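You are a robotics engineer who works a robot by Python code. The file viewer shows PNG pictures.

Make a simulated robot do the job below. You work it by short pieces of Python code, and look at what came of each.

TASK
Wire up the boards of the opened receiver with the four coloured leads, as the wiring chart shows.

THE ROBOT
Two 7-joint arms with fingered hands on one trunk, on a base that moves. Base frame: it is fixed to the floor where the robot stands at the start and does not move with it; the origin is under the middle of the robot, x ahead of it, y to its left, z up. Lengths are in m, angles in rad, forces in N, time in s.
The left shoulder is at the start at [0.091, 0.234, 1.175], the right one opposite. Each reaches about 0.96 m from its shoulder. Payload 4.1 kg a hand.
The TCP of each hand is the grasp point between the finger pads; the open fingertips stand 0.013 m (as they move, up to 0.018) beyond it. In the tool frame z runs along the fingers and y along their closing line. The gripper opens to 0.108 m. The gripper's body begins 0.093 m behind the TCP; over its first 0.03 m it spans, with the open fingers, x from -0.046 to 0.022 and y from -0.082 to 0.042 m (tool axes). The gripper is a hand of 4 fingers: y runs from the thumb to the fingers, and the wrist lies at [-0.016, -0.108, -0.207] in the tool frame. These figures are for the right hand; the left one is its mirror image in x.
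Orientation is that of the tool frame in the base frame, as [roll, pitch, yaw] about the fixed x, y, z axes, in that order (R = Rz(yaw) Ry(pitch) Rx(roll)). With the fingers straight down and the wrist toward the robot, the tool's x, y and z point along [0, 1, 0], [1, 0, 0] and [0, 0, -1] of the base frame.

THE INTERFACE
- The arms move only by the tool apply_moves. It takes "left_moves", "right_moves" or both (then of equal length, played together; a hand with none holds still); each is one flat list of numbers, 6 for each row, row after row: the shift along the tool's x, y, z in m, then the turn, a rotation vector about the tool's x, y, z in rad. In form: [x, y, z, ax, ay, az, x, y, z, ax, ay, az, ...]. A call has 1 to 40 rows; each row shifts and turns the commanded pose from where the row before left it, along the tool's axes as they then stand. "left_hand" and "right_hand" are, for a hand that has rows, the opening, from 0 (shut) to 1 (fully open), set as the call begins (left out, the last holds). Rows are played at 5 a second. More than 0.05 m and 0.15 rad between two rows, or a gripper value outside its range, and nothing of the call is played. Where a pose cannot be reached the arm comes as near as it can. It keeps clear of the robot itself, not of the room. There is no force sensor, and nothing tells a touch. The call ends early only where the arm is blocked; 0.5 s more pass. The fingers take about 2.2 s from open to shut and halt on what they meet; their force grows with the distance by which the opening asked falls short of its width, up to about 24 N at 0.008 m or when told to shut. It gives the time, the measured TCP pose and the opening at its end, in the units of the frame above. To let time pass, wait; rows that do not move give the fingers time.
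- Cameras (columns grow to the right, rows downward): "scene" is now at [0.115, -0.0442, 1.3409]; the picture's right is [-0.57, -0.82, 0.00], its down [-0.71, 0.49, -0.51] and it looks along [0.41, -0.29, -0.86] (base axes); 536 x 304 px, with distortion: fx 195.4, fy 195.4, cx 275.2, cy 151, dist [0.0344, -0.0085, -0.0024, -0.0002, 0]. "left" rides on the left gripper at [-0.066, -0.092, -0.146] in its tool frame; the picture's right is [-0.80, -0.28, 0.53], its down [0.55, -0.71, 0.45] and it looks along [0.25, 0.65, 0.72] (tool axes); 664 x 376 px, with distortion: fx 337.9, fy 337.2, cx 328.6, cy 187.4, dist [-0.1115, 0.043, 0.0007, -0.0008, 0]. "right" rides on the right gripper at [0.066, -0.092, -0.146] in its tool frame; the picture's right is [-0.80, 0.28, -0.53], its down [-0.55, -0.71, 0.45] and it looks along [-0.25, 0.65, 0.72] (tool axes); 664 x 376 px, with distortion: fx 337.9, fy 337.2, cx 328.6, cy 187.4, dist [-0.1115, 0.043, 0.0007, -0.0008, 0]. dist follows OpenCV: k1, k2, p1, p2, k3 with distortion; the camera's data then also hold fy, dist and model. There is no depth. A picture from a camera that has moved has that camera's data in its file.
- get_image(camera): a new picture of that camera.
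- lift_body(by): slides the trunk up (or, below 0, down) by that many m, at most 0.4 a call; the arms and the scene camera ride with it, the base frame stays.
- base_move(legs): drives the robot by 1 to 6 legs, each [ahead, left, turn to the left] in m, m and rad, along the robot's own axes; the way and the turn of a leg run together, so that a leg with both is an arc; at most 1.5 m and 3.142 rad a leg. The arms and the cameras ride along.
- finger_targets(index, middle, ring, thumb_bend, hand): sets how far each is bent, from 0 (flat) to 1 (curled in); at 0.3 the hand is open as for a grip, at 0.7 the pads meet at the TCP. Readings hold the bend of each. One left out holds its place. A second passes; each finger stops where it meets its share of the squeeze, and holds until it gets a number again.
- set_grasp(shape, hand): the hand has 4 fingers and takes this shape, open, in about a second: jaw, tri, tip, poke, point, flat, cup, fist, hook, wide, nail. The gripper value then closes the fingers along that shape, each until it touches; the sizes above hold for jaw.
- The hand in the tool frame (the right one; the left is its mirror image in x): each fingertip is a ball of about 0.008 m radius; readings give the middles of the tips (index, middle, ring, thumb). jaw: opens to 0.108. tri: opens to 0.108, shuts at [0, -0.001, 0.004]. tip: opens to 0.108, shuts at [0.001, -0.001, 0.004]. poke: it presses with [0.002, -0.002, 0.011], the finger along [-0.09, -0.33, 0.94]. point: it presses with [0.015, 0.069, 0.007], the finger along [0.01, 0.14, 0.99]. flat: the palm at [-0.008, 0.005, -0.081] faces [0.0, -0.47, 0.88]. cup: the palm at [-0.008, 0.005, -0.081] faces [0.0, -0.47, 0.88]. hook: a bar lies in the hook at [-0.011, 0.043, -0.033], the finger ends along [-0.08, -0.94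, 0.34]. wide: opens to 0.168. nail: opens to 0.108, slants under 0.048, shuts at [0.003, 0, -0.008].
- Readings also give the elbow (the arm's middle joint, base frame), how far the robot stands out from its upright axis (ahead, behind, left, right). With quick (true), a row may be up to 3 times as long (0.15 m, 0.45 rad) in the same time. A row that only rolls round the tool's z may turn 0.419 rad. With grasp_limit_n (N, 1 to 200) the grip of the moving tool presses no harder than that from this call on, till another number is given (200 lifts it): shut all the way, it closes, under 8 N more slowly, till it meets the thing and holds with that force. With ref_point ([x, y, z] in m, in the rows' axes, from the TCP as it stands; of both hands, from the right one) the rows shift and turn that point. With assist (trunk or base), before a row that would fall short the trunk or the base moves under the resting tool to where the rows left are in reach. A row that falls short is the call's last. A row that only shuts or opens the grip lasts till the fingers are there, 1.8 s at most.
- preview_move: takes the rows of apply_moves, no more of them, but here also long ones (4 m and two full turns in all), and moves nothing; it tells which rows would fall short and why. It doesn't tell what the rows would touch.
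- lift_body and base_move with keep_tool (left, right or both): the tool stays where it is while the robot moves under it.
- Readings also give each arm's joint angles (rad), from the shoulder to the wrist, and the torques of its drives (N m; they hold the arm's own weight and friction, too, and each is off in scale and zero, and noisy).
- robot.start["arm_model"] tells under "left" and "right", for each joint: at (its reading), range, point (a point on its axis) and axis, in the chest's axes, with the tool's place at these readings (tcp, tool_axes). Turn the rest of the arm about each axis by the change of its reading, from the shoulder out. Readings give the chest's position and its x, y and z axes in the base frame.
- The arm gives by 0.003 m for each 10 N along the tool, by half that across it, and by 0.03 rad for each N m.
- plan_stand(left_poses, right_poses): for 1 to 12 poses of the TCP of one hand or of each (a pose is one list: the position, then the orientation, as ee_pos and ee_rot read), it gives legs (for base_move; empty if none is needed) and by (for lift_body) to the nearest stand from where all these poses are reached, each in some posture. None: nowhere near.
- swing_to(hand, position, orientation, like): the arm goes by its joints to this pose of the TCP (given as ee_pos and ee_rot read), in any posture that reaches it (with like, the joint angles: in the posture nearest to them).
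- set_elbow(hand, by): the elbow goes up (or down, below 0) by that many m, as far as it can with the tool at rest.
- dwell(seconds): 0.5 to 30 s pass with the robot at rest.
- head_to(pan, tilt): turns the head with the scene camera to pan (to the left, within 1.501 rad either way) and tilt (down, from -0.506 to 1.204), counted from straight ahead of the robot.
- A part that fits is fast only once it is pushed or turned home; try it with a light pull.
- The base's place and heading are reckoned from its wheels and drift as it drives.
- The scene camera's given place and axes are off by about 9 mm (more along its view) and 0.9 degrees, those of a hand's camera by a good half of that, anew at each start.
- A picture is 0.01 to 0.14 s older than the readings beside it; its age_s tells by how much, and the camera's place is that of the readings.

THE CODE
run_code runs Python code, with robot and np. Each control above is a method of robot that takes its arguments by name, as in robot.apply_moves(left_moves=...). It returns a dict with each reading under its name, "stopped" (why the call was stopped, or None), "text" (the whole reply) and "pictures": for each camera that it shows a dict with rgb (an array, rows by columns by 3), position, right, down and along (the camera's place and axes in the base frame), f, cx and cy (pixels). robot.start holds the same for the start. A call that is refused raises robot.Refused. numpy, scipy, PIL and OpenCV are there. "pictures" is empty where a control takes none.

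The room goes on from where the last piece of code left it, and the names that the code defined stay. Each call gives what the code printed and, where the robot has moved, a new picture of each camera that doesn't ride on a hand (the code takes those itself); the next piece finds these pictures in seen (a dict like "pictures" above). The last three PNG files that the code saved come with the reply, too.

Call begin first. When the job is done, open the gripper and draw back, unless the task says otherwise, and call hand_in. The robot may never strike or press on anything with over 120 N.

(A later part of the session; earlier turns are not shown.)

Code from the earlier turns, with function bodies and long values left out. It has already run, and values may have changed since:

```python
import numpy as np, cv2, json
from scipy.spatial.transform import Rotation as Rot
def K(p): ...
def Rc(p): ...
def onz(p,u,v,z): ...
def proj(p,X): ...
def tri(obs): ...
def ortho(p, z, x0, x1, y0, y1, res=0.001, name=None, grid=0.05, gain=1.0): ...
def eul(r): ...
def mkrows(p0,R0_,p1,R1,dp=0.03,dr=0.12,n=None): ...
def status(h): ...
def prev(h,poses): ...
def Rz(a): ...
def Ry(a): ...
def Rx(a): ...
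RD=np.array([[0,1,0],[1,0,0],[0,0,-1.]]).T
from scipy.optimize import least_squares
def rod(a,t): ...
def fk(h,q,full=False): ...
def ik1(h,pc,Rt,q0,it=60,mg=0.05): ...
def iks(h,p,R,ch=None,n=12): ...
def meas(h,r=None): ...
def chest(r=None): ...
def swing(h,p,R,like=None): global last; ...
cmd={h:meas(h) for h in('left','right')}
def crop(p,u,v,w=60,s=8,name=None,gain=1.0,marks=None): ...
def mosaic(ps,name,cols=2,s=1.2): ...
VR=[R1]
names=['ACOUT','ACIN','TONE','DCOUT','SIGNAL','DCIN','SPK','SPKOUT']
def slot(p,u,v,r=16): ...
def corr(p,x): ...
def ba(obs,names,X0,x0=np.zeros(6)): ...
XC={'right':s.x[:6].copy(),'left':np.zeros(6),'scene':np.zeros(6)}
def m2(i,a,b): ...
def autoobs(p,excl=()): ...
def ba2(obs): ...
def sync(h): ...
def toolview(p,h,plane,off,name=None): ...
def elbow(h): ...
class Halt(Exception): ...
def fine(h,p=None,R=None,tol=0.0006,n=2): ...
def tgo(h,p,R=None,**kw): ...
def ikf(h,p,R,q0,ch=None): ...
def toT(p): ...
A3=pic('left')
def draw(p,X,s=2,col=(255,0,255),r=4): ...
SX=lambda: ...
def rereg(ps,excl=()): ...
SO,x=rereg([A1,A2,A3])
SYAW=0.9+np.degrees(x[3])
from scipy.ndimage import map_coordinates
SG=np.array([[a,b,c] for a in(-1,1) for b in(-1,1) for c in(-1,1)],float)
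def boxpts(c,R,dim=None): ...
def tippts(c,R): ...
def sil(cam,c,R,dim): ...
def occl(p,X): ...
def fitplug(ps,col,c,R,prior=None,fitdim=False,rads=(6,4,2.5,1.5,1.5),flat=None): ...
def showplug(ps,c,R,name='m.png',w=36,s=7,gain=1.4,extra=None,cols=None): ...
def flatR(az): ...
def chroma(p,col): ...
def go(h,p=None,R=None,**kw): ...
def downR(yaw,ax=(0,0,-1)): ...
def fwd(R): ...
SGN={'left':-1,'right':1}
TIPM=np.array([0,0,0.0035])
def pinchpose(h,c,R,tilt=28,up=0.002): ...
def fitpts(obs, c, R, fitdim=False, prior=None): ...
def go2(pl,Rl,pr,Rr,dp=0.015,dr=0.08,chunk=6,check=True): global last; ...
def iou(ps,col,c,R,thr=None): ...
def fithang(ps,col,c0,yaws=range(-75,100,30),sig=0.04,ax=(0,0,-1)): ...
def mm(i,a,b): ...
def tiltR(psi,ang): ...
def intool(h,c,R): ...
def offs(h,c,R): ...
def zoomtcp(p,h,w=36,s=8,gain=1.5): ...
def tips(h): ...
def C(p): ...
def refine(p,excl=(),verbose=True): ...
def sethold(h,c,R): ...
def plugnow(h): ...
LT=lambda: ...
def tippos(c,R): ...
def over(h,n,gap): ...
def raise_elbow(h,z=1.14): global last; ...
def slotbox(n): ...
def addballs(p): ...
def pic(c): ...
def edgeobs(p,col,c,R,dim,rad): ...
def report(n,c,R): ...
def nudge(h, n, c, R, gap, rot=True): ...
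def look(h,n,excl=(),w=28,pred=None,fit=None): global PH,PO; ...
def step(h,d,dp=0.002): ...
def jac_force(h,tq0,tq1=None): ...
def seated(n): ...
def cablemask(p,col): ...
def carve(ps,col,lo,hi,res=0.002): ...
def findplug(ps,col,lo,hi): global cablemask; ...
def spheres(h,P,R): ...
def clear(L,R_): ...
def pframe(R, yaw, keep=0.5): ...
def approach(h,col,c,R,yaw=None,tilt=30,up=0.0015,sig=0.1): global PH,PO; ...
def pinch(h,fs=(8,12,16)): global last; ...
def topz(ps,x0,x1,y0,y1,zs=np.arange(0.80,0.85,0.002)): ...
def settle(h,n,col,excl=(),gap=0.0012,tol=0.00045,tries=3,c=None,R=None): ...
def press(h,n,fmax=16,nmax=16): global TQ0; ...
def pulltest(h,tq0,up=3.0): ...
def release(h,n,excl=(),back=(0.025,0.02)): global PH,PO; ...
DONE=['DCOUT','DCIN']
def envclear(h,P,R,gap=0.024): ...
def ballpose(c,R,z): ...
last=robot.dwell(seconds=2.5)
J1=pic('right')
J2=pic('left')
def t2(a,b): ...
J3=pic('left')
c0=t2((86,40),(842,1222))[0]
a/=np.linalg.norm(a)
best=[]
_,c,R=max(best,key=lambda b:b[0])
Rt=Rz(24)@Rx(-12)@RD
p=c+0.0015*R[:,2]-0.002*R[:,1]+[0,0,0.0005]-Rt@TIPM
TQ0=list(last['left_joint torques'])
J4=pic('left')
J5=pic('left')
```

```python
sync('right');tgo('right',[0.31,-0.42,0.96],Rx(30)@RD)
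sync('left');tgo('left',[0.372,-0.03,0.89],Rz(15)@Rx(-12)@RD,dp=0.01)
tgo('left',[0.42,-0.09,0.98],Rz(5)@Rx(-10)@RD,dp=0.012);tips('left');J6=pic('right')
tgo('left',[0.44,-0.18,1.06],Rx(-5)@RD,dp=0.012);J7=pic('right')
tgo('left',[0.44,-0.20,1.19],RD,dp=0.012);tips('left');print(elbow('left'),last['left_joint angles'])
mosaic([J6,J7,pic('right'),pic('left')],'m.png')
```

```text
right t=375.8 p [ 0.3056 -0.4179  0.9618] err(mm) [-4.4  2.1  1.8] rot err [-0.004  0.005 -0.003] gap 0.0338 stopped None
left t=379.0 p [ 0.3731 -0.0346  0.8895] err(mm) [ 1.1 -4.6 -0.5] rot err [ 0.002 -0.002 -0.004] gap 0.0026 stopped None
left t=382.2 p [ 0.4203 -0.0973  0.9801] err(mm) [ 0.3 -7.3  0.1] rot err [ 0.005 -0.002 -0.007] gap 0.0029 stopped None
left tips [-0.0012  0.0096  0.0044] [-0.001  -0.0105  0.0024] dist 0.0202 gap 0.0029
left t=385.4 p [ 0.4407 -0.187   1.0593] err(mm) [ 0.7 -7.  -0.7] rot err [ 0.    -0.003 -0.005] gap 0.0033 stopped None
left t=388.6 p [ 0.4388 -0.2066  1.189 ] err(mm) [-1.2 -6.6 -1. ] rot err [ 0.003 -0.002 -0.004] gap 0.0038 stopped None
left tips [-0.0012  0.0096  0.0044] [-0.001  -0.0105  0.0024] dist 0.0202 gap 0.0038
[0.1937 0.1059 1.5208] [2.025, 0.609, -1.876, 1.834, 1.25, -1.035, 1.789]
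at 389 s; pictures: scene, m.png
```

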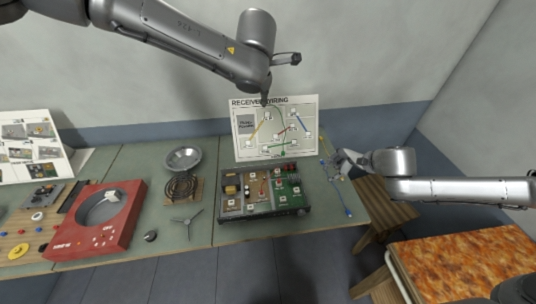

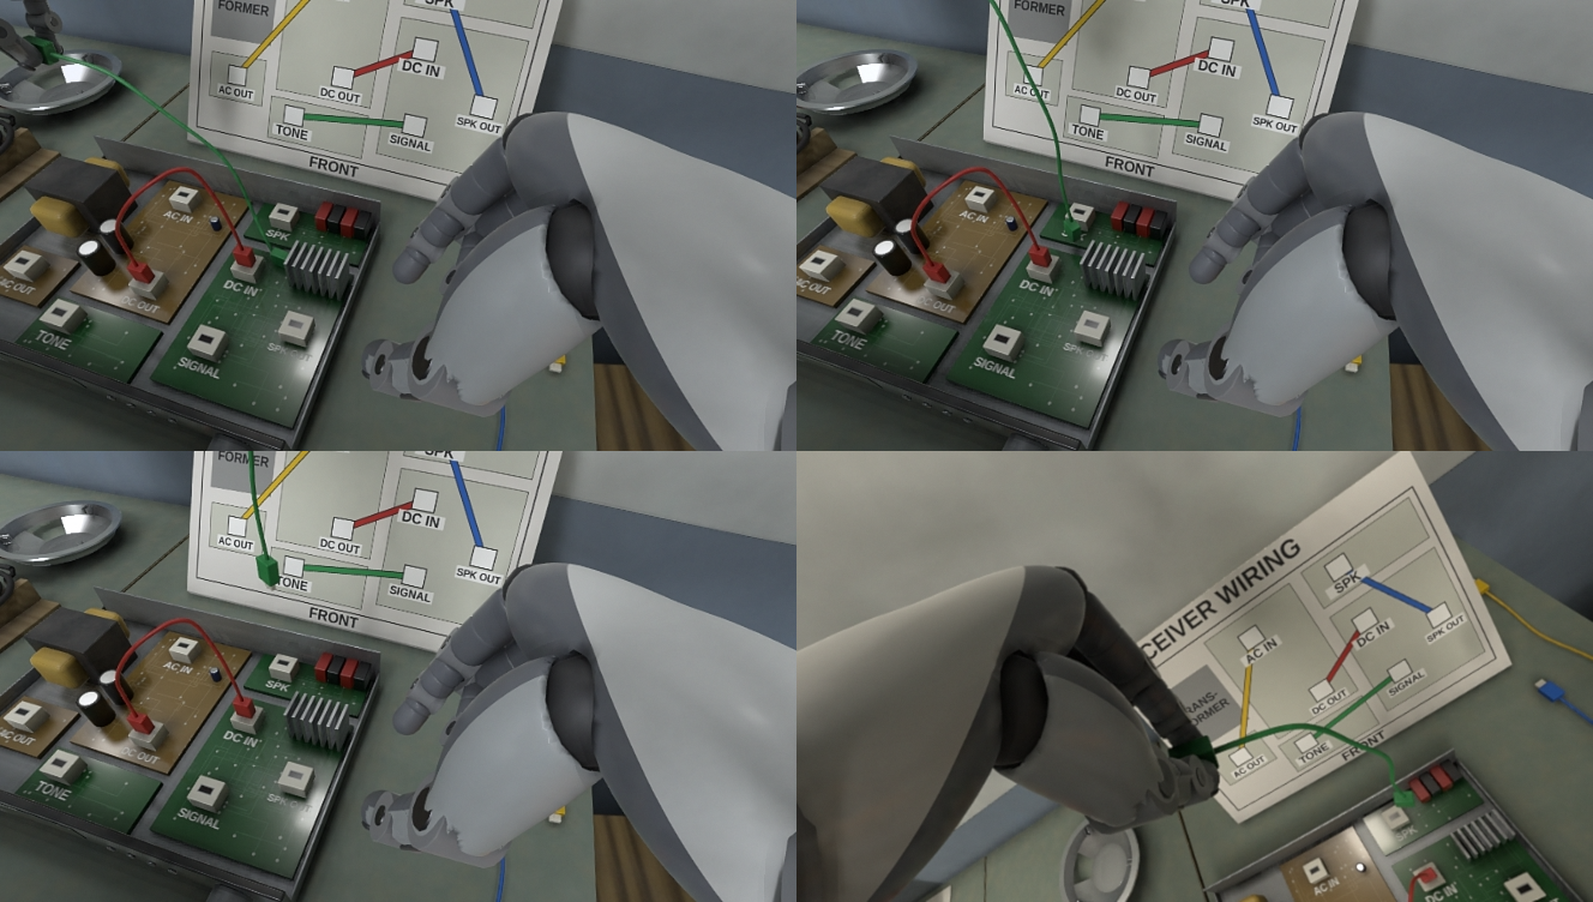

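```python
sync('left');tgo('left',[0.43,-0.24,1.19],RD,dp=0.012);tgo('left',[0.34,-0.23,1.19],Ry(8)@RD,dp=0.01);print(elbow('left'),last['left_joint angles'])
sync('right');tgo('right',[0.335,-0.385,0.97],Rx(30)@RD);last=robot.dwell(seconds=2.5)
PO=pic('left');PH=pic('right');mosaic([PO,PH],'m2.png');tips('left')
```

```text
left t=390.4 p [ 0.4312 -0.2409  1.1933] err(mm) [ 1.2 -0.9  3.3] rot err [ 0.003 -0.002 -0.004] gap 0.0038 stopped None
left t=393.5 p [ 0.3393 -0.2301  1.1908] err(mm) [-0.7 -0.1  0.8] rot err [ 0.001  0.001 -0.002] gap 0.0024 stopped None
[0.1796 0.0975 1.5449] [2.089, 0.611, -1.798, 2.016, 1.419, -1.107, 1.876]
right t=394.4 p [ 0.334  -0.3854  0.9693] err(mm) [-1.  -0.4 -0.7] rot err [ 0.001  0.006 -0.004] gap 0.0338 stopped None
left tips [-0.0012  0.0096  0.0044] [-0.001  -0.0105  0.0024] dist 0.0202 gap 0.0029
at 397 s; pictures: scene, m2.png
```

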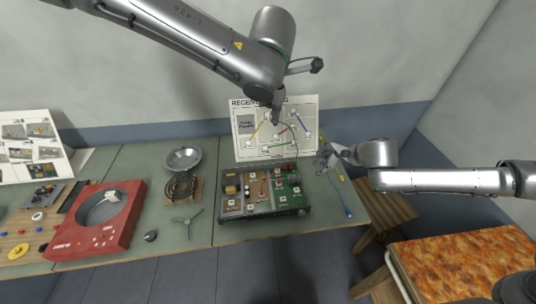

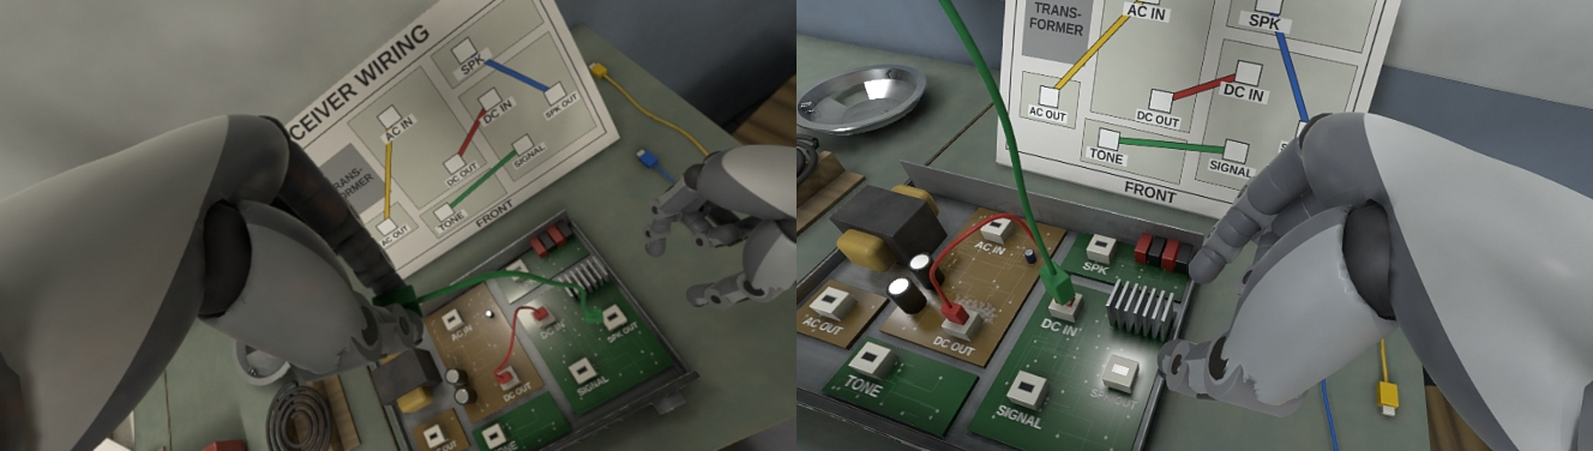

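```python
c0,e=tri([(C(PO),*mm(0,592,317)),(C(PH),*mm(1,1056,283))]);print(c0,e)
M1=PH;M0=PO
tgo('right',c0+[0.0,-0.075,-0.04],Rx(45)@RD,dp=0.02);last=robot.dwell(seconds=0.5);M2=pic('right')
c,R=fithang([M1,M2],'green',c0,sig=0.08);showplug([M1,M2,M0],c,R,w=28,s=7)
```

```text
[ 0.339  -0.3064  0.9437] [0.0001, 0.0001]
right t=398.3 p [ 0.3378 -0.384   0.9031] err(mm) [-1.2 -2.6 -0.6] rot err [0.001 0.    0.   ] gap 0.0338 stopped None
iou 0.722 [ 0.3422 -0.304   0.9377] axis [-0.0288 -0.013  -0.9995] yaw -22.5
iou 0.677 [ 0.3426 -0.3046  0.9379] axis [ 0.2052 -0.1753 -0.9629] yaw -47.1
iou 0.581 [ 0.3403 -0.3043  0.9377] axis [ 0.0013 -0.0412 -0.9991] yaw 14.0
iou 0.579 [ 0.3431 -0.3024  0.9337] axis [-0.1572 -0.0581 -0.9858] yaw 43.2
at 399 s; pictures: scene, m.png
```

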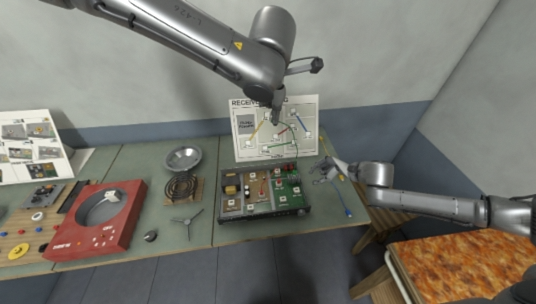

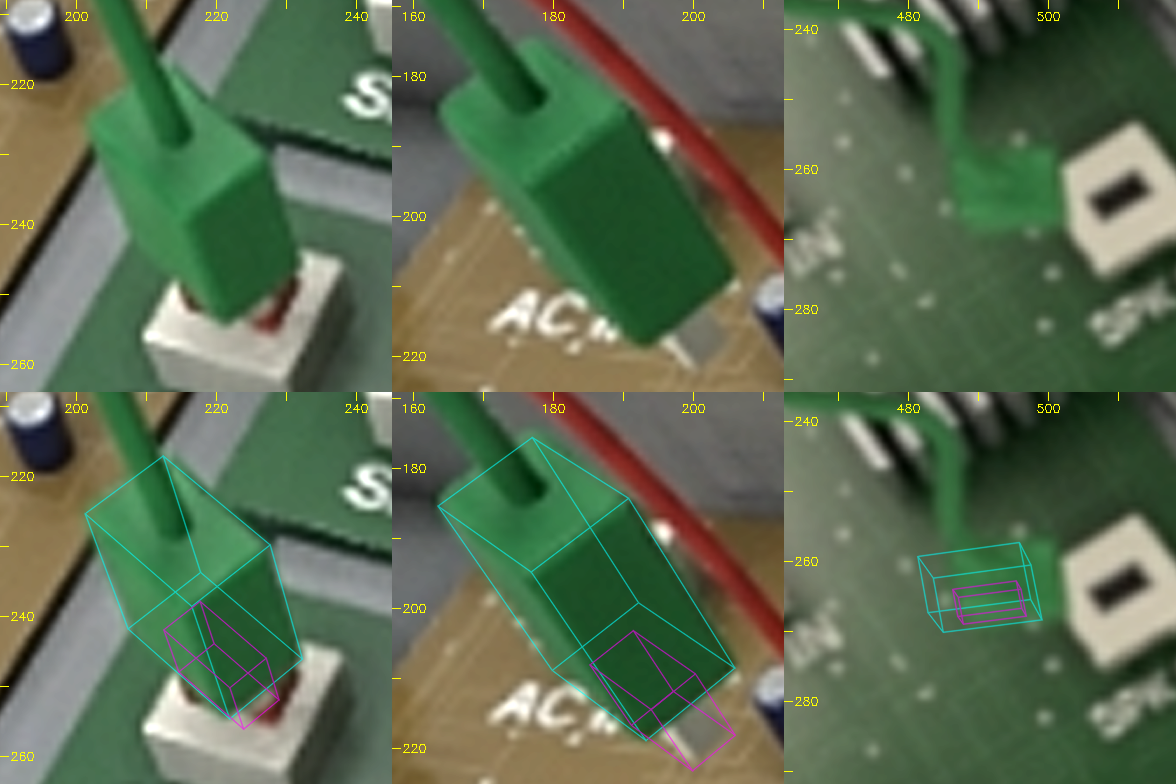

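```python
def approach(h,col,c,R,views,yaw=None,tilt=30,up=0.0015,sig=0.06):
    global PO,PH
    Rp=R if yaw is None else pframe(R,yaw);p,Rt=pinchpose(h,c,Rp,tilt=tilt,up=up)
    o='left' if h=='right' else 'right'
    print('clearance',clear(*(((p,Rt),meas(o)) if h=='left' else (meas(o),(p,Rt)))))
    sync(h);tgo(h,p-SGN[h]*0.04*Rp[:,0],Rt,dp=0.015,dr=0.08,grip=0.33,quiet=True);globals()['last']=robot.dwell(seconds=0.5);Pm=pic(h)
    y0=np.degrees(np.arctan2(R[1,1],R[0,1]))
    c1,R1=fithang(views+[Pm],col,c,yaws=(y0,),sig=sig,ax=R[:,2])
    p,Rt=pinchpose(h,c1,Rp,tilt=tilt,up=up)
    sync(h);go(h,p,Rt,dp=0.008);globals()['last']=robot.dwell(seconds=0.8)
    PO=pic(o);PH=pic(h)
    c2,R2=fitplug([PH],col,c1,R1,rads=(4,3,2,1.5),prior=lambda c_,R_:np.r_[(c_[2]-c1[2])/0.0001,Rot.from_matrix(R_@R1.T).as_rotvec()/0.02]);showplug([Pm,PH,PO],c2,R2,w=32,s=6)
    print('pinch middle in plug frame mm',offs(h,c2,Rp));return c2,R2,Rp
c2,R2,Rp=approach('right','green',c,R,[M1,M2])
```

```text
clearance (0.087, (1, 17))
iou 0.711 [ 0.3412 -0.3052  0.9387] axis [-0.0388 -0.0224 -0.999 ] yaw -23.7
right t=404.4 p [ 0.3402 -0.3049  0.9434] err(mm) [-0.4  1.8  0.1] rot err [0.008 0.002 0.004] gap 0.0371 stopped None
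fit n [54] med res px 0.29 c [ 0.3407 -0.3057  0.9388] axis [-0.0089 -0.0103 -0.9999] width [ 0.414   0.9102 -0.0131]
pinch middle in plug frame mm [ 1.4086 -1.0223 -1.2768]
at 405 s; pictures: scene, m.png
```

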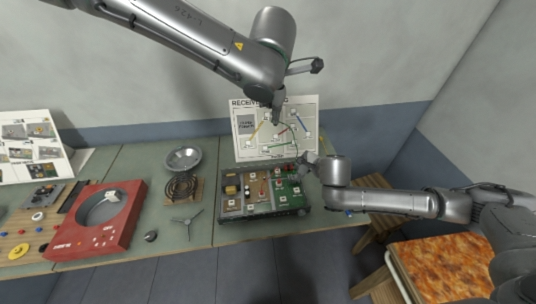

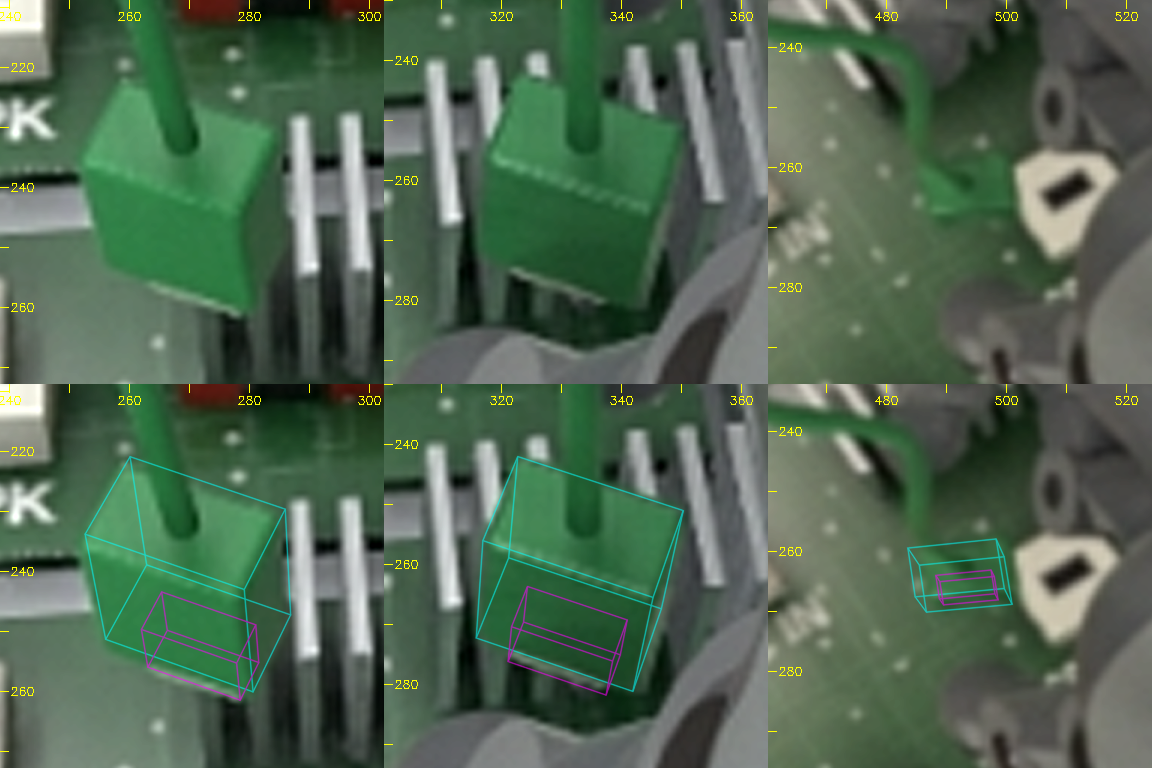

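```python
def centre(h,c,Rp,up=0.0015):
    e=offs(h,c,Rp)/1000-np.array([0,0,-up]);go(h,cmd[h][0]-Rp@e,dp=0.004)
centre('right',c2,Rp);pinch('right')
N1=pic('right')
sync('left');sync('right')
go2([0.30,-0.15,1.08],Rx(-20)@RD,[0.31,-0.31,1.03],Rz(-5)@Rx(25)@RD,dp=0.012)
go2([0.29,-0.11,0.985],Rx(-45)@RD,[0.31,-0.24,1.11],Ry(8)@Rx(5)@RD,dp=0.012)
print(elbow('left'),elbow('right'),last['right_joint angles']);tips('right');tips('left')
mosaic([pic('left'),pic('right')],'m.png')
```

```text
right t=406.4 p [ 0.3414 -0.308   0.9423] err(mm) [ 0.4  0.4 -1.2] rot err [0.008 0.002 0.004] gap 0.0371 stopped None
right tips [0.001  0.0146 0.0048] [ 0.0003 -0.0155  0.0029] dist 0.0302 gap 0.0152
right tips [0.0009 0.0102 0.0053] [ 0.0003 -0.0125  0.0031] dist 0.0228 gap 0.0021
8 right tips [0.0013 0.0091 0.0051] [ 0.0003 -0.0125  0.0031] dist 0.0217 gap 0.0029
12 right tips [0.0013 0.0091 0.0051] [ 0.0008 -0.0109  0.0028] dist 0.0201 gap 0.0016
16 right tips [0.0014 0.0088 0.0047] [ 0.0008 -0.0109  0.0028] dist 0.0198 gap 0.002
left t=417.1 p [ 0.2991 -0.1503  1.0796] err(mm) [-0.9 -0.3 -0.4] rot err [ 0.    -0.001 -0.006] gap 0.0031 stopped None
right t=417.1 p [ 0.3117 -0.3081  1.031 ] err(mm) [1.7 1.9 1. ] rot err [-0.005  0.004 -0.007] gap 0.002 stopped None
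left t=420.8 p [ 0.2923 -0.1109  0.9849] err(mm) [ 2.3 -0.9 -0.1] rot err [-0.004 -0.001 -0.001] gap 0.0037 stopped None
right t=420.8 p [ 0.3132 -0.2396  1.1121] err(mm) [3.2 0.4 2.1] rot err [-0.006 -0.    -0.003] gap 0.002 stopped None
[0.104  0.3525 1.2397] [ 0.1715 -0.607   1.3012] [1.267, 0.909, -1.21, 2.34, 0.969, -1.562, 1.712]
right tips [0.0014 0.0088 0.0047] [ 0.0008 -0.0109  0.0028] dist 0.0198 gap 0.002
left tips [-0.0006  0.0086  0.0061] [-0.0012 -0.009   0.0039] dist 0.0177 gap 0.0037
at 421 s; pictures: scene, m.png
```

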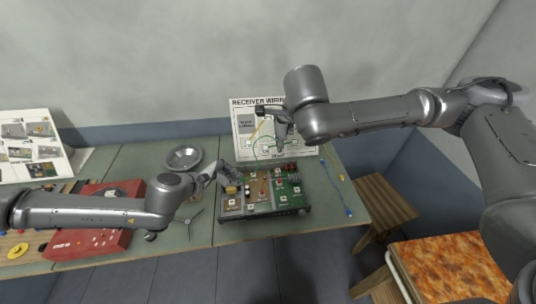

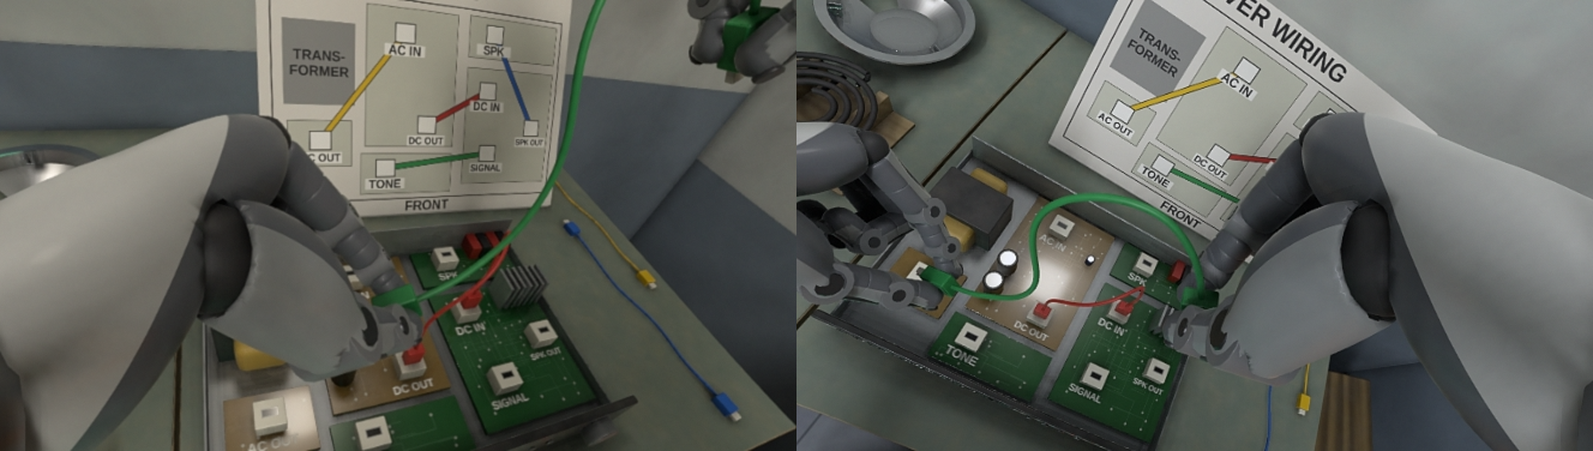

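```python
sync('left');tgo('left',[0.30,-0.145,0.945],Rx(-55)@RD,dp=0.012)
go('left',grip=0.4,quiet=True);go('left',grip=0.4,quiet=True)
sync('left');go('left',[0.30,-0.115,0.975],Rx(-45)@RD,dp=0.012);go('left',[0.305,-0.08,0.95],Rx(-35)@RD,dp=0.015)
last=robot.dwell(seconds=3)
M0=pic('right');M1=pic('left');mosaic([M1,M0],'m2.png');tips('right')
```

```text
left t=422.8 p [ 0.2993 -0.1441  0.9437] err(mm) [-0.7  0.9 -1.3] rot err [-0.    -0.003  0.003] gap 0.0031 stopped None
left t=427.8 p [ 0.301  -0.1158  0.9731] err(mm) [ 1.  -0.8 -1.9] rot err [ 0.001  0.005 -0.004] gap 0.0399 stopped None
left t=428.9 p [ 0.3047 -0.08    0.9514] err(mm) [-0.3  0.   1.4] rot err [-0.002  0.002 -0.004] gap 0.0399 stopped None
right tips [0.0013 0.0094 0.0051] [ 0.0008 -0.0109  0.0028] dist 0.0204 gap 0.0024
at 432 s; pictures: scene, m2.png
```

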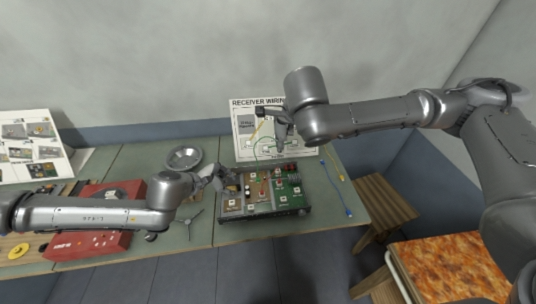

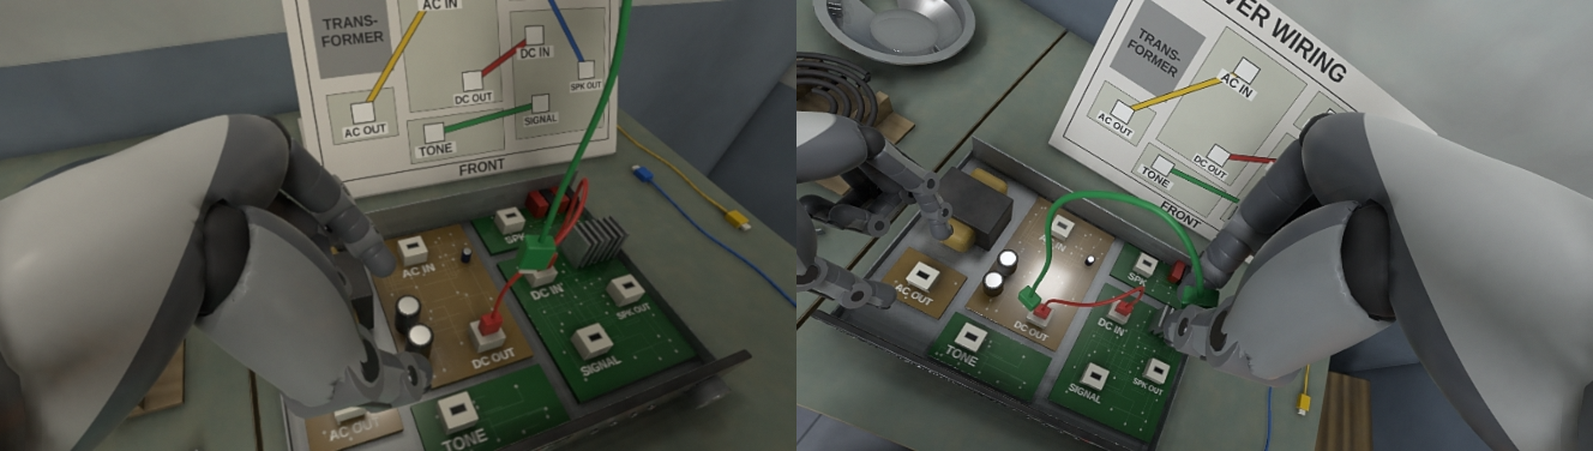

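```python
c0,e=tri([(C(M1),*mm(0,537,255)),(C(M0),*mm(1,1030,297))]);print(c0,e)
tgo('left',c0+[0.0,0.07,-0.03],Rz(-20)@Rx(-42)@RD,dp=0.02);last=robot.dwell(seconds=0.5);M2=pic('left')
c,R=fithang([M0,M1,M2],'green',c0,sig=0.08);showplug([M1,M2,M0],c,R,w=28,s=7)
```

```text
[ 0.322  -0.1673  0.9418] [0.0023, 0.0023]
left t=433.2 p [ 0.3218 -0.0951  0.9126] err(mm) [-0.2  2.2  0.8] rot err [ 0.005  0.002 -0.006] gap 0.0399 stopped None
iou 0.678 [ 0.3218 -0.1669  0.9428] axis [ 0.0206 -0.0085 -0.9998] yaw -21.8
iou 0.676 [ 0.3218 -0.1671  0.9427] axis [ 0.013  -0.0093 -0.9999] yaw -19.9
iou 0.676 [ 0.3218 -0.1672  0.9426] axis [ 0.0127 -0.0099 -0.9999] yaw -19.5
iou 0.614 [ 0.3217 -0.1662  0.9432] axis [ 0.0186  0.0839 -0.9963] yaw -53.0
at 434 s; pictures: scene, m.png
```

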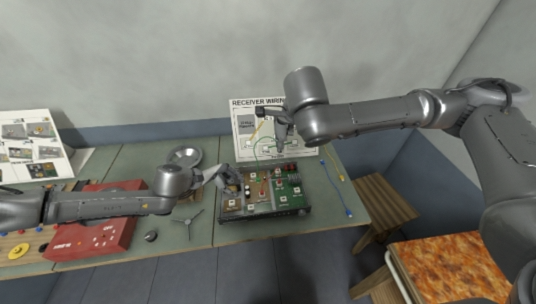

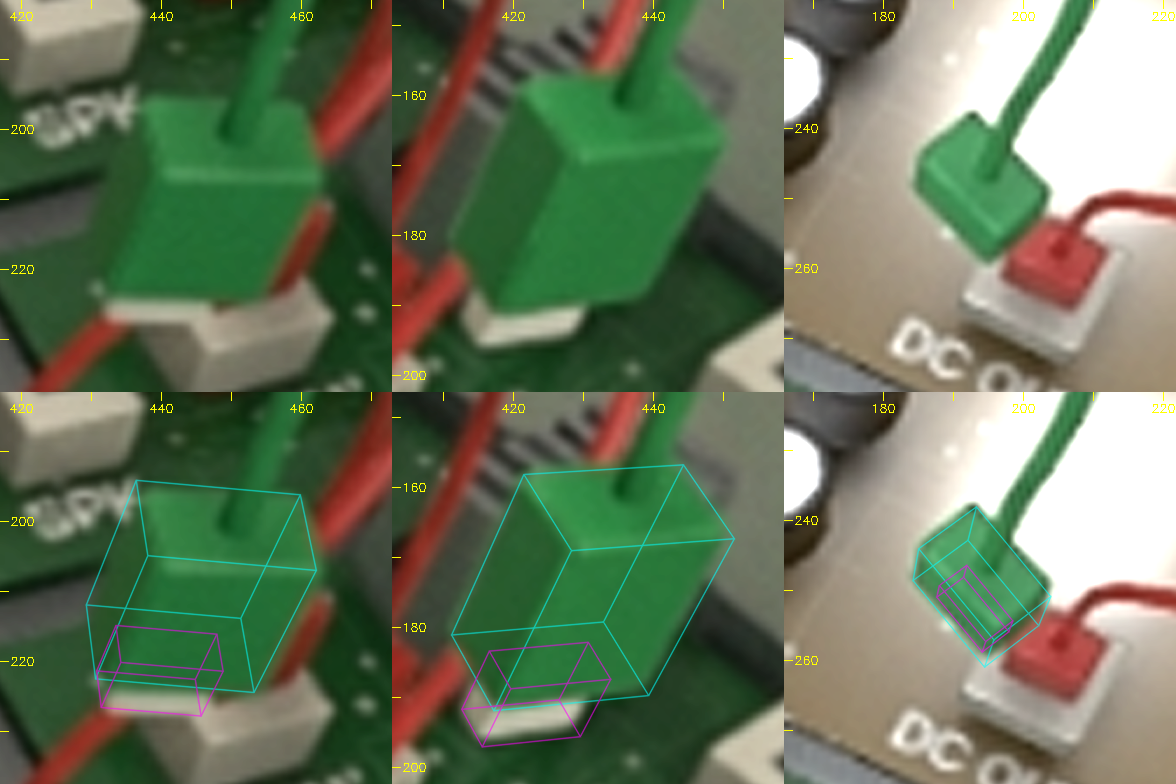

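```python
c2,R2,Rp=approach('left','green',c,R,[M1,M2],tilt=28,up=0.002)
mosaic([ortho(C(p),0.830,0.23,0.32,-0.19,-0.08,0.00025,grid=0.01,gain=2) for p in(J1,A3,VR[2])],'m2.png',3,1)
```

```text
clearance (0.095, (17, 10))
iou 0.611 [ 0.3237 -0.17    0.9399] axis [ 0.0146  0.008  -0.9999] yaw -20.9
left t=437.5 p [ 0.3223 -0.1691  0.9438] err(mm) [-1.9 -0.6 -1.2] rot err [-0.004 -0.003 -0.003] gap 0.0344 stopped None
fit n [49] med res px 0.18 c [ 0.3247 -0.1697  0.9399] axis [ 0.0029  0.009  -1.    ] width [0.3008 0.9536 0.0094]
pinch middle in plug frame mm [-0.6311 -2.0928  0.1833]
at 438 s; pictures: scene, m.png, m2.png
```

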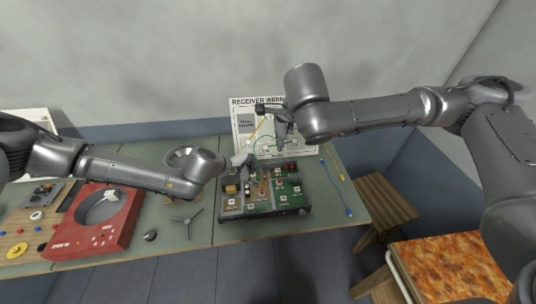

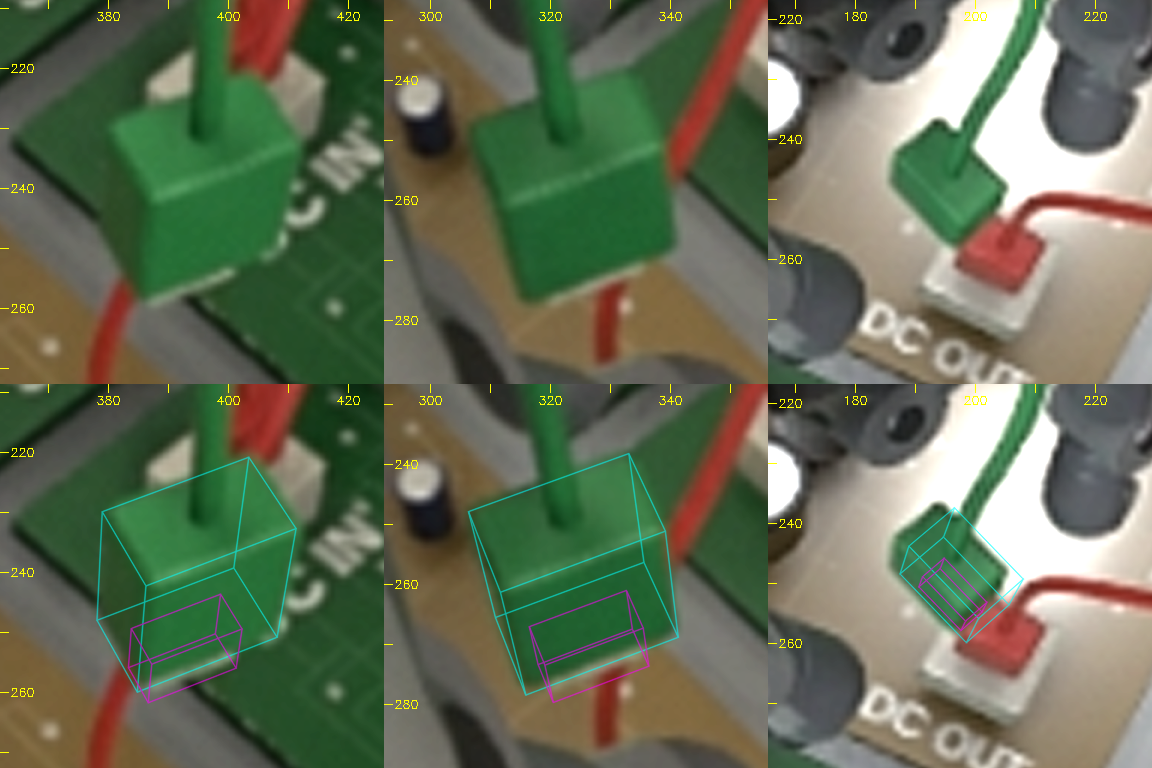

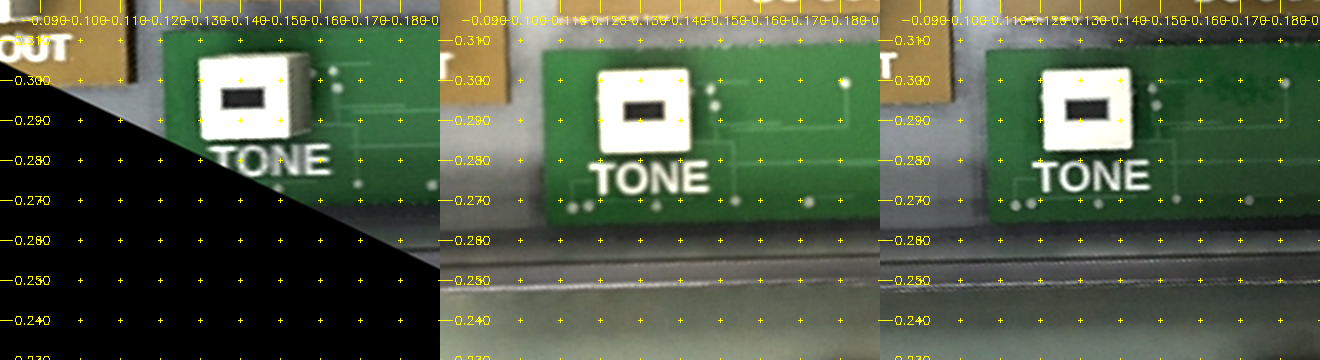

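```python
c2,R2=fitplug([PO,PH],'green',c2,R2,rads=(3,2,1.5),prior=lambda c_,R_:Rot.from_matrix(R_@R2.T).as_rotvec()/0.02);print(offs('left',c2,Rp))
centre('left',c2,Rp,up=0.002);pinch('left')
sync('left');sync('right')
go2([0.295,-0.125,0.93],Rx(-28)@RD,[0.30,-0.27,1.0],Rx(25)@RD,dp=0.012)
raise_elbow('left');raise_elbow('right');sync('left');sync('right')
go2([0.293,-0.128,0.865],Rx(-28)@RD,[0.305,-0.262,0.875],Rx(42)@RD,dp=0.012)
def firstfit(h,col,tilt,excl):
    global PO,PH
    o='left' if h=='right' else 'right'
    PO=pic(o);PH=pic(h);refine(PO,excl);refine(PH,excl)
    P,Rh=meas(h);R=Rh@Ry(-SGN[h]*tilt);c=P+Rh@TIPM+R[:,2]*0.003
    c,R=fitplug([PO,PH],col,c,R,rads=(4,3,2,2,1.5,1.5),prior=lambda c_,R_,R0=R:Rot.from_matrix(R_@R0.T).as_rotvec()/0.05);print(offs(h,c,R))
    showplug([PO,PH],c,R,w=28,s=8);sethold(h,c,R);return c,R
c,R=firstfit('left','green',28,DONE);mosaic([PH,PO],'m2.png');tips('right')
```

```text
fit n [48, 49] med res px 0.39 c [ 0.3228 -0.1685  0.9441] axis [ 0.0181 -0.0172 -0.9997] width [ 0.3125  0.9499 -0.0107]
[-0.9987  0.0237  4.3925]
left t=439.2 p [ 0.3238 -0.1675  0.9501] err(mm) [-0.6  0.  -1.3] rot err [-0.004 -0.003 -0.003] gap 0.0344 stopped None
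left tips [-0.0007  0.0139  0.005 ] [ 0.     -0.0148  0.0038] dist 0.0287 gap 0.0113
left tips [-0.0013  0.0102  0.0051] [ 0.0005 -0.0105  0.0042] dist 0.0208 gap 0.0019
8 left tips [-0.0013  0.0102  0.0051] [-0.0006 -0.0105  0.0039] dist 0.0207 gap 0.0013
12 left tips [-0.0009  0.009   0.0059] [-0.0006 -0.0105  0.0039] dist 0.0196 gap 0.002
16 left tips [-0.0009  0.009   0.0059] [-0.0009 -0.0113  0.0041] dist 0.0204 gap 0.0017
left t=448.9 p [ 0.2937 -0.1258  0.9301] err(mm) [-1.3 -0.8  0.1] rot err [-0.002 -0.002  0.   ] gap 0.0017 stopped None
right t=448.9 p [ 0.2968 -0.2683  0.9982] err(mm) [-3.2  1.7 -1.8] rot err [ 0.003  0.005 -0.005] gap 0.0024 stopped None
left t=452.9 p [ 0.2929 -0.1275  0.8655] err(mm) [-0.1  0.5  0.5] rot err [ 0.006 -0.002  0.001] gap 0.002 stopped None
right t=452.9 p [ 0.3067 -0.2634  0.8762] err(mm) [ 1.7 -1.4  1.2] rot err [-0.007 -0.003  0.001] gap 0.0024 stopped None
right ['ACIN'] before 0.90 after [0.] dx [ 0.4  0.1  0.1 -0.5  2.3  0.1]
left ['ACIN', 'SIGNAL'] before 1.03 after [0.1 0.1] dx [ 0.2 -0.3  3.3  0.7  0.8 -0.3]
fit n [40, 12] med res px 0.31 c [ 0.2959 -0.1297  0.8571] axis [ 0.0157 -0.0193 -0.9997] width [ 0.2551  0.9668 -0.0146]
[-2.1504 -2.5039 -5.9546]
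right tips [0.0013 0.0094 0.0051] [ 0.0008 -0.0109  0.0028] dist 0.0204 gap 0.0024
at 453 s; pictures: scene, m.png, m2.png
```

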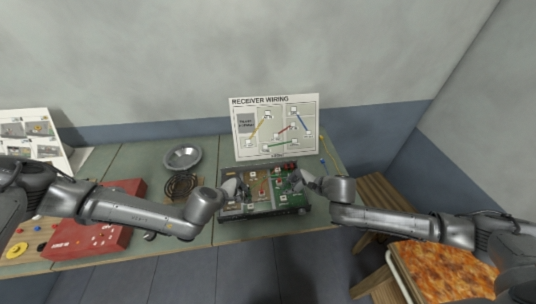

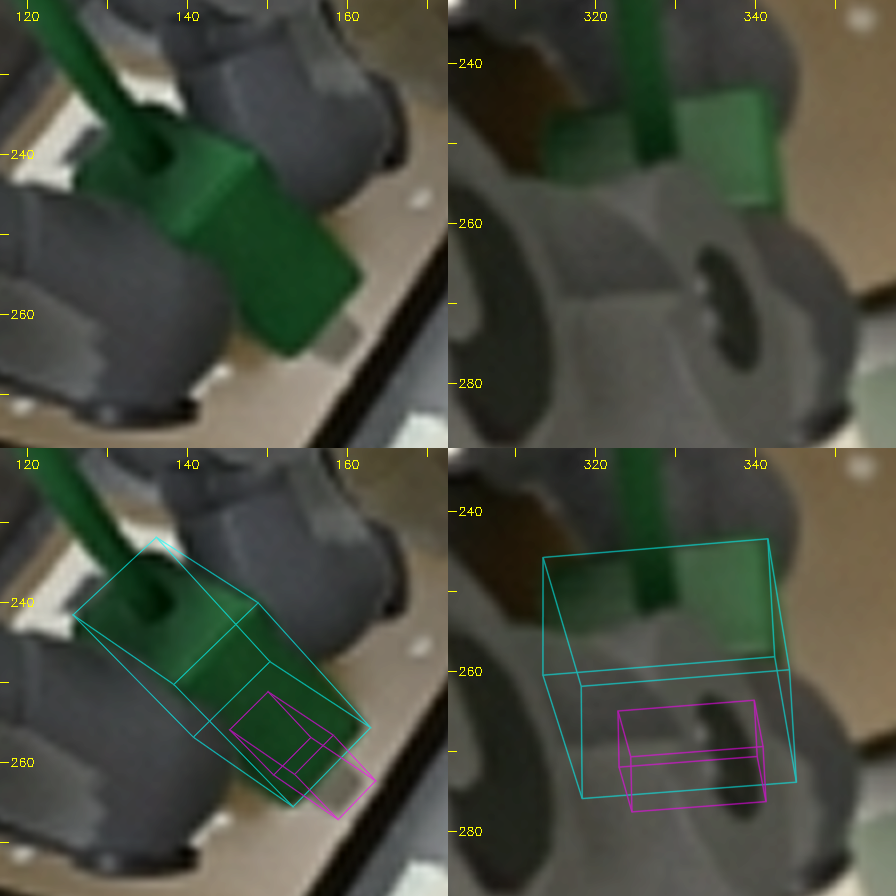

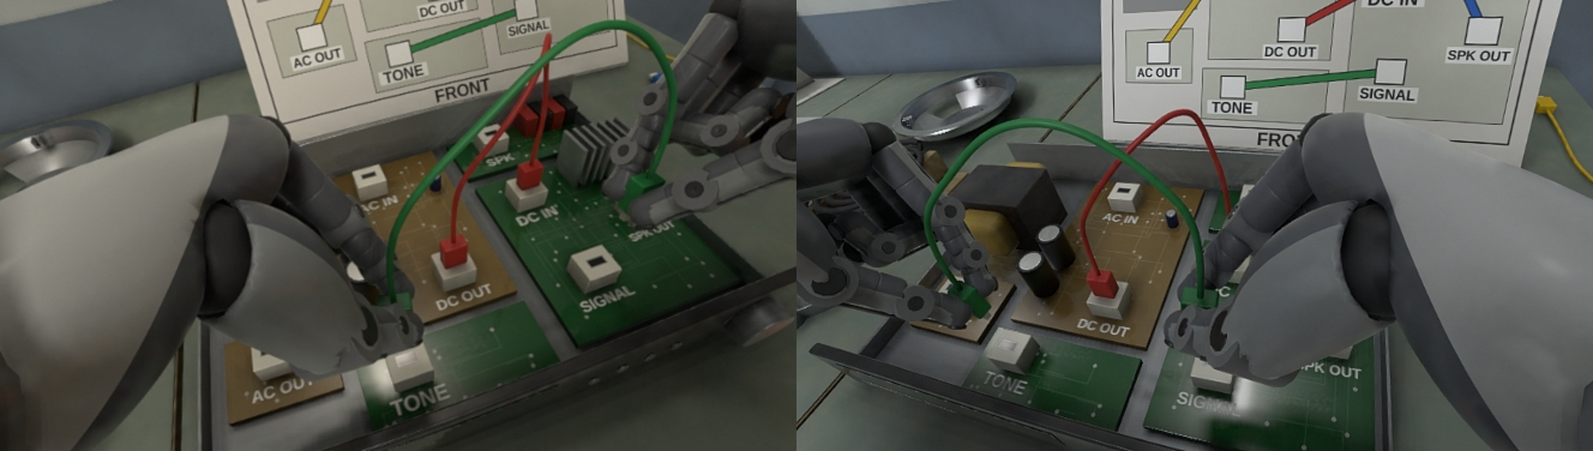

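```python
SD=np.array([0.0232,0.0212])
def sockedges(p,cam,rad):
    lum=cv2.GaussianBlur(p['rgb'].astype('f').min(2),(0,0),0.5);out=[];Rs=downR(SYAW)
    for n in names:
        for ax,sg in((0,1),(0,-1),(1,1),(1,-1)):
            L=np.zeros((7,3));L[:,ax]=sg*SD[ax]/2;L[:,1-ax]=np.linspace(-0.38,0.38,7)*SD[1-ax];X=SO[n]+L@Rs.T
            if ((X-cam['position'])@Rc(cam))[:,2].min()<0.05:continue
            uv=proj(cam,X);e=uv[-1]-uv[0];nn=np.array([e[1],-e[0]])/np.linalg.norm(e)
            if nn@(uv[3]-proj(cam,SO[n])[0])<0:nn=-nn
            for x,q,b in zip(X,uv,occl(p,X)):
                if b or not(8<q[0]<655 and 8<q[1]<367):continue
                s_=np.arange(-rad-1.5,rad+1.51,0.25);co=[q[1]+s_*nn[1],q[0]+s_*nn[0]];pr=map_coordinates(lum,co,order=1)
                rgb=np.array([map_coordinates(p['rgb'][...,k].astype('f'),[co[0][:2],co[1][:2]],order=1).mean() for k in range(3)])
                if rgb.min()<0.72*rgb.max() or pr[:2].mean()<95:continue
                g=np.clip(-np.diff(pr),0,None);k=int(np.argmax(g))
                if pr[:3].mean()-pr[-3:].mean()<25 or k<3 or k>len(g)-4:continue
                w=g[k-3:k+4]**2;out.append((x,q+nn*(w*(s_[k-3:k+4]+0.125)).sum()/w.sum(),nn,n))
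    return out
def refine(p,excl=(),verbose=True):
    p.pop('dx',None);ob=[o for o in autoobs(p,excl) if not occl(p,SO[o[1]][None])[0]];x=np.zeros(6)
    for rad in(3.5,2,1.5):
        E=sockedges(p,corr(p,XC[p['cam']]+x),rad)
        if not E and not ob:print('no sockets');return
        def f(x):
            cam=corr(p,XC[p['cam']]+x);r=[np.ravel([(proj(cam,SO[n])[0]-s_)/0.25 for _,n,s_ in ob])]
            if E:r.append(((proj(cam,[e[0] for e in E])-[e[1] for e in E])*[e[2] for e in E]).sum(1)/0.7)
            return np.r_[np.concatenate(r),x/np.array([.001]*3+[.003]*3)]
        s=least_squares(f,x,loss='cauchy',f_scale=1.5,x_scale=0.001);x=s.x
    p['dx']=x
    if verbose:print(p['cam'],[o[1] for o in ob],np.round(np.hypot(*(s.fun[:2*len(ob)]*0.25).reshape(-1,2).T),1),'edges',{n:sum(e[3]==n for e in E) for n in names if any(e[3]==n for e in E)},'med %.2f'%np.median(np.abs(s.fun[2*len(ob):-6])*0.7),'dx',np.round(x*1000,1))
def slotbox2(n): return (SO[n]+(SG*[SD[0]/2,SD[1]/2,0])@downR(SYAW).T,(255,255,0))
def look(h,n,excl=(),w=28,pred=None,fit=None,sr=0.03):
    global PO,PH
    o='left' if h=='right' else 'right'
    PO=pic(o);PH=pic(h);refine(PO,[n,*excl]);refine(PH,[n,*excl])
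    c,R=pred or plugnow(h)
    if fit: c,R=fitplug([PO,PH],fit,c,R,rads=(3,2,2,1.5,1.5),prior=lambda c_,R_,R0=R:Rot.from_matrix(R_@R0.T).as_rotvec()/sr)
    report(n,c,R);showplug([PO,PH],c,R,w=w,s=8,extra=[slotbox(n),slotbox2(n)]);return c,R
sync('left');sync('right');p,Rt=over('left','TONE',0.014);print(envclear('left',*over('left','TONE',-0.0072)))
go2(p,Rt,[0.305,-0.255,0.865],Rz(10)@Rx(50)@RD,dp=0.008,dr=0.05)
p,Rt=over('left','TONE',0.004);go('left',p,Rt,dp=0.005)
c,R=look('left','TONE',excl=DONE,fit='green')
```

```text
{'front': (0.001, 10), 'caps': (0.021, 0)}
left t=455.4 p [ 0.2922 -0.1288  0.8475] err(mm) [ 2.   0.8 -0.2] rot err [-0.004  0.008  0.002] gap 0.0019 stopped None
right t=455.4 p [ 0.3033 -0.2557  0.8656] err(mm) [-1.7 -0.7  0.6] rot err [ 0.007  0.005 -0.   ] gap 0.0024 stopped None
left t=456.5 p [ 0.2909 -0.1283  0.8381] err(mm) [0.7 1.3 0.4] rot err [-0.004  0.008  0.002] gap 0.0019 stopped None
right ['ACIN'] [0.6] edges {'ACOUT': 7, 'ACIN': 28, 'TONE': 6, 'DCOUT': 9, 'SPKOUT': 11} med 0.16 dx [-0.2 -0.7  1.2 -2.4  1.8  1.8]
left ['ACIN', 'SIGNAL', 'SPK'] [0.7 0.8 0.6] edges {'ACIN': 28, 'TONE': 1, 'DCOUT': 13, 'SIGNAL': 27, 'DCIN': 9, 'SPK': 28, 'SPKOUT': 7} med 0.26 dx [ 1.9  0.1  1.6 -0.1 -0.4  4.3]
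fit n [36, 14] med res px 0.39 c [ 0.2939 -0.1303  0.8316] axis [-0.0796 -0.012  -0.9968] width [-0.0371  0.9993 -0.009 ]
tip-slot mm [-0.8  0.4  6.4] rot deg [-0.6  4.6  1.3]
at 456 s; pictures: scene, m.png
```

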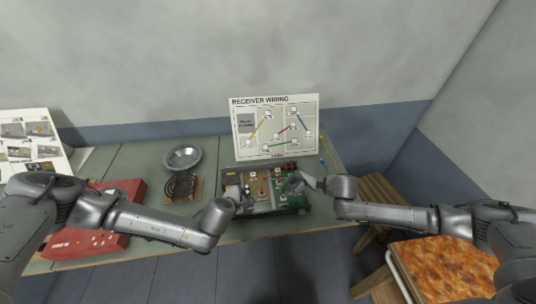

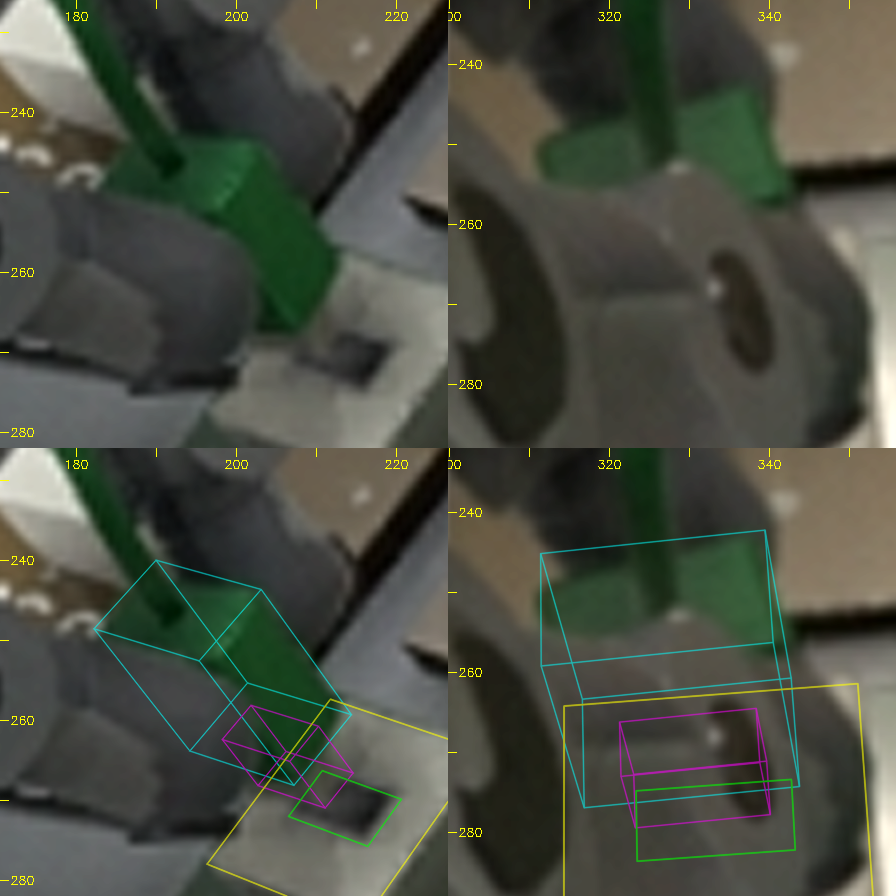

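```python
o=[]
for k in range(3):
    last=robot.dwell(seconds=0.7);tips('left');a=pic('left');b=pic('right');o+=[zoomtcp(a,'left',26,7,gain=2),zoomtcp(b,'left',26,7,gain=2)]
mosaic(o[0::2]+o[1::2],'m.png',3,1)
```

```text
left tips [-0.0009  0.0097  0.0048] [ 0.     -0.0102  0.0021] dist 0.0201 gap 0.0019
left tips [-0.0009  0.0097  0.0048] [ 0.     -0.0102  0.0021] dist 0.0201 gap 0.0015
left tips [-0.0009  0.0097  0.0048] [-0.0007 -0.0098  0.0039] dist 0.0195 gap 0.0006
at 459 s; pictures: scene, m.png
```

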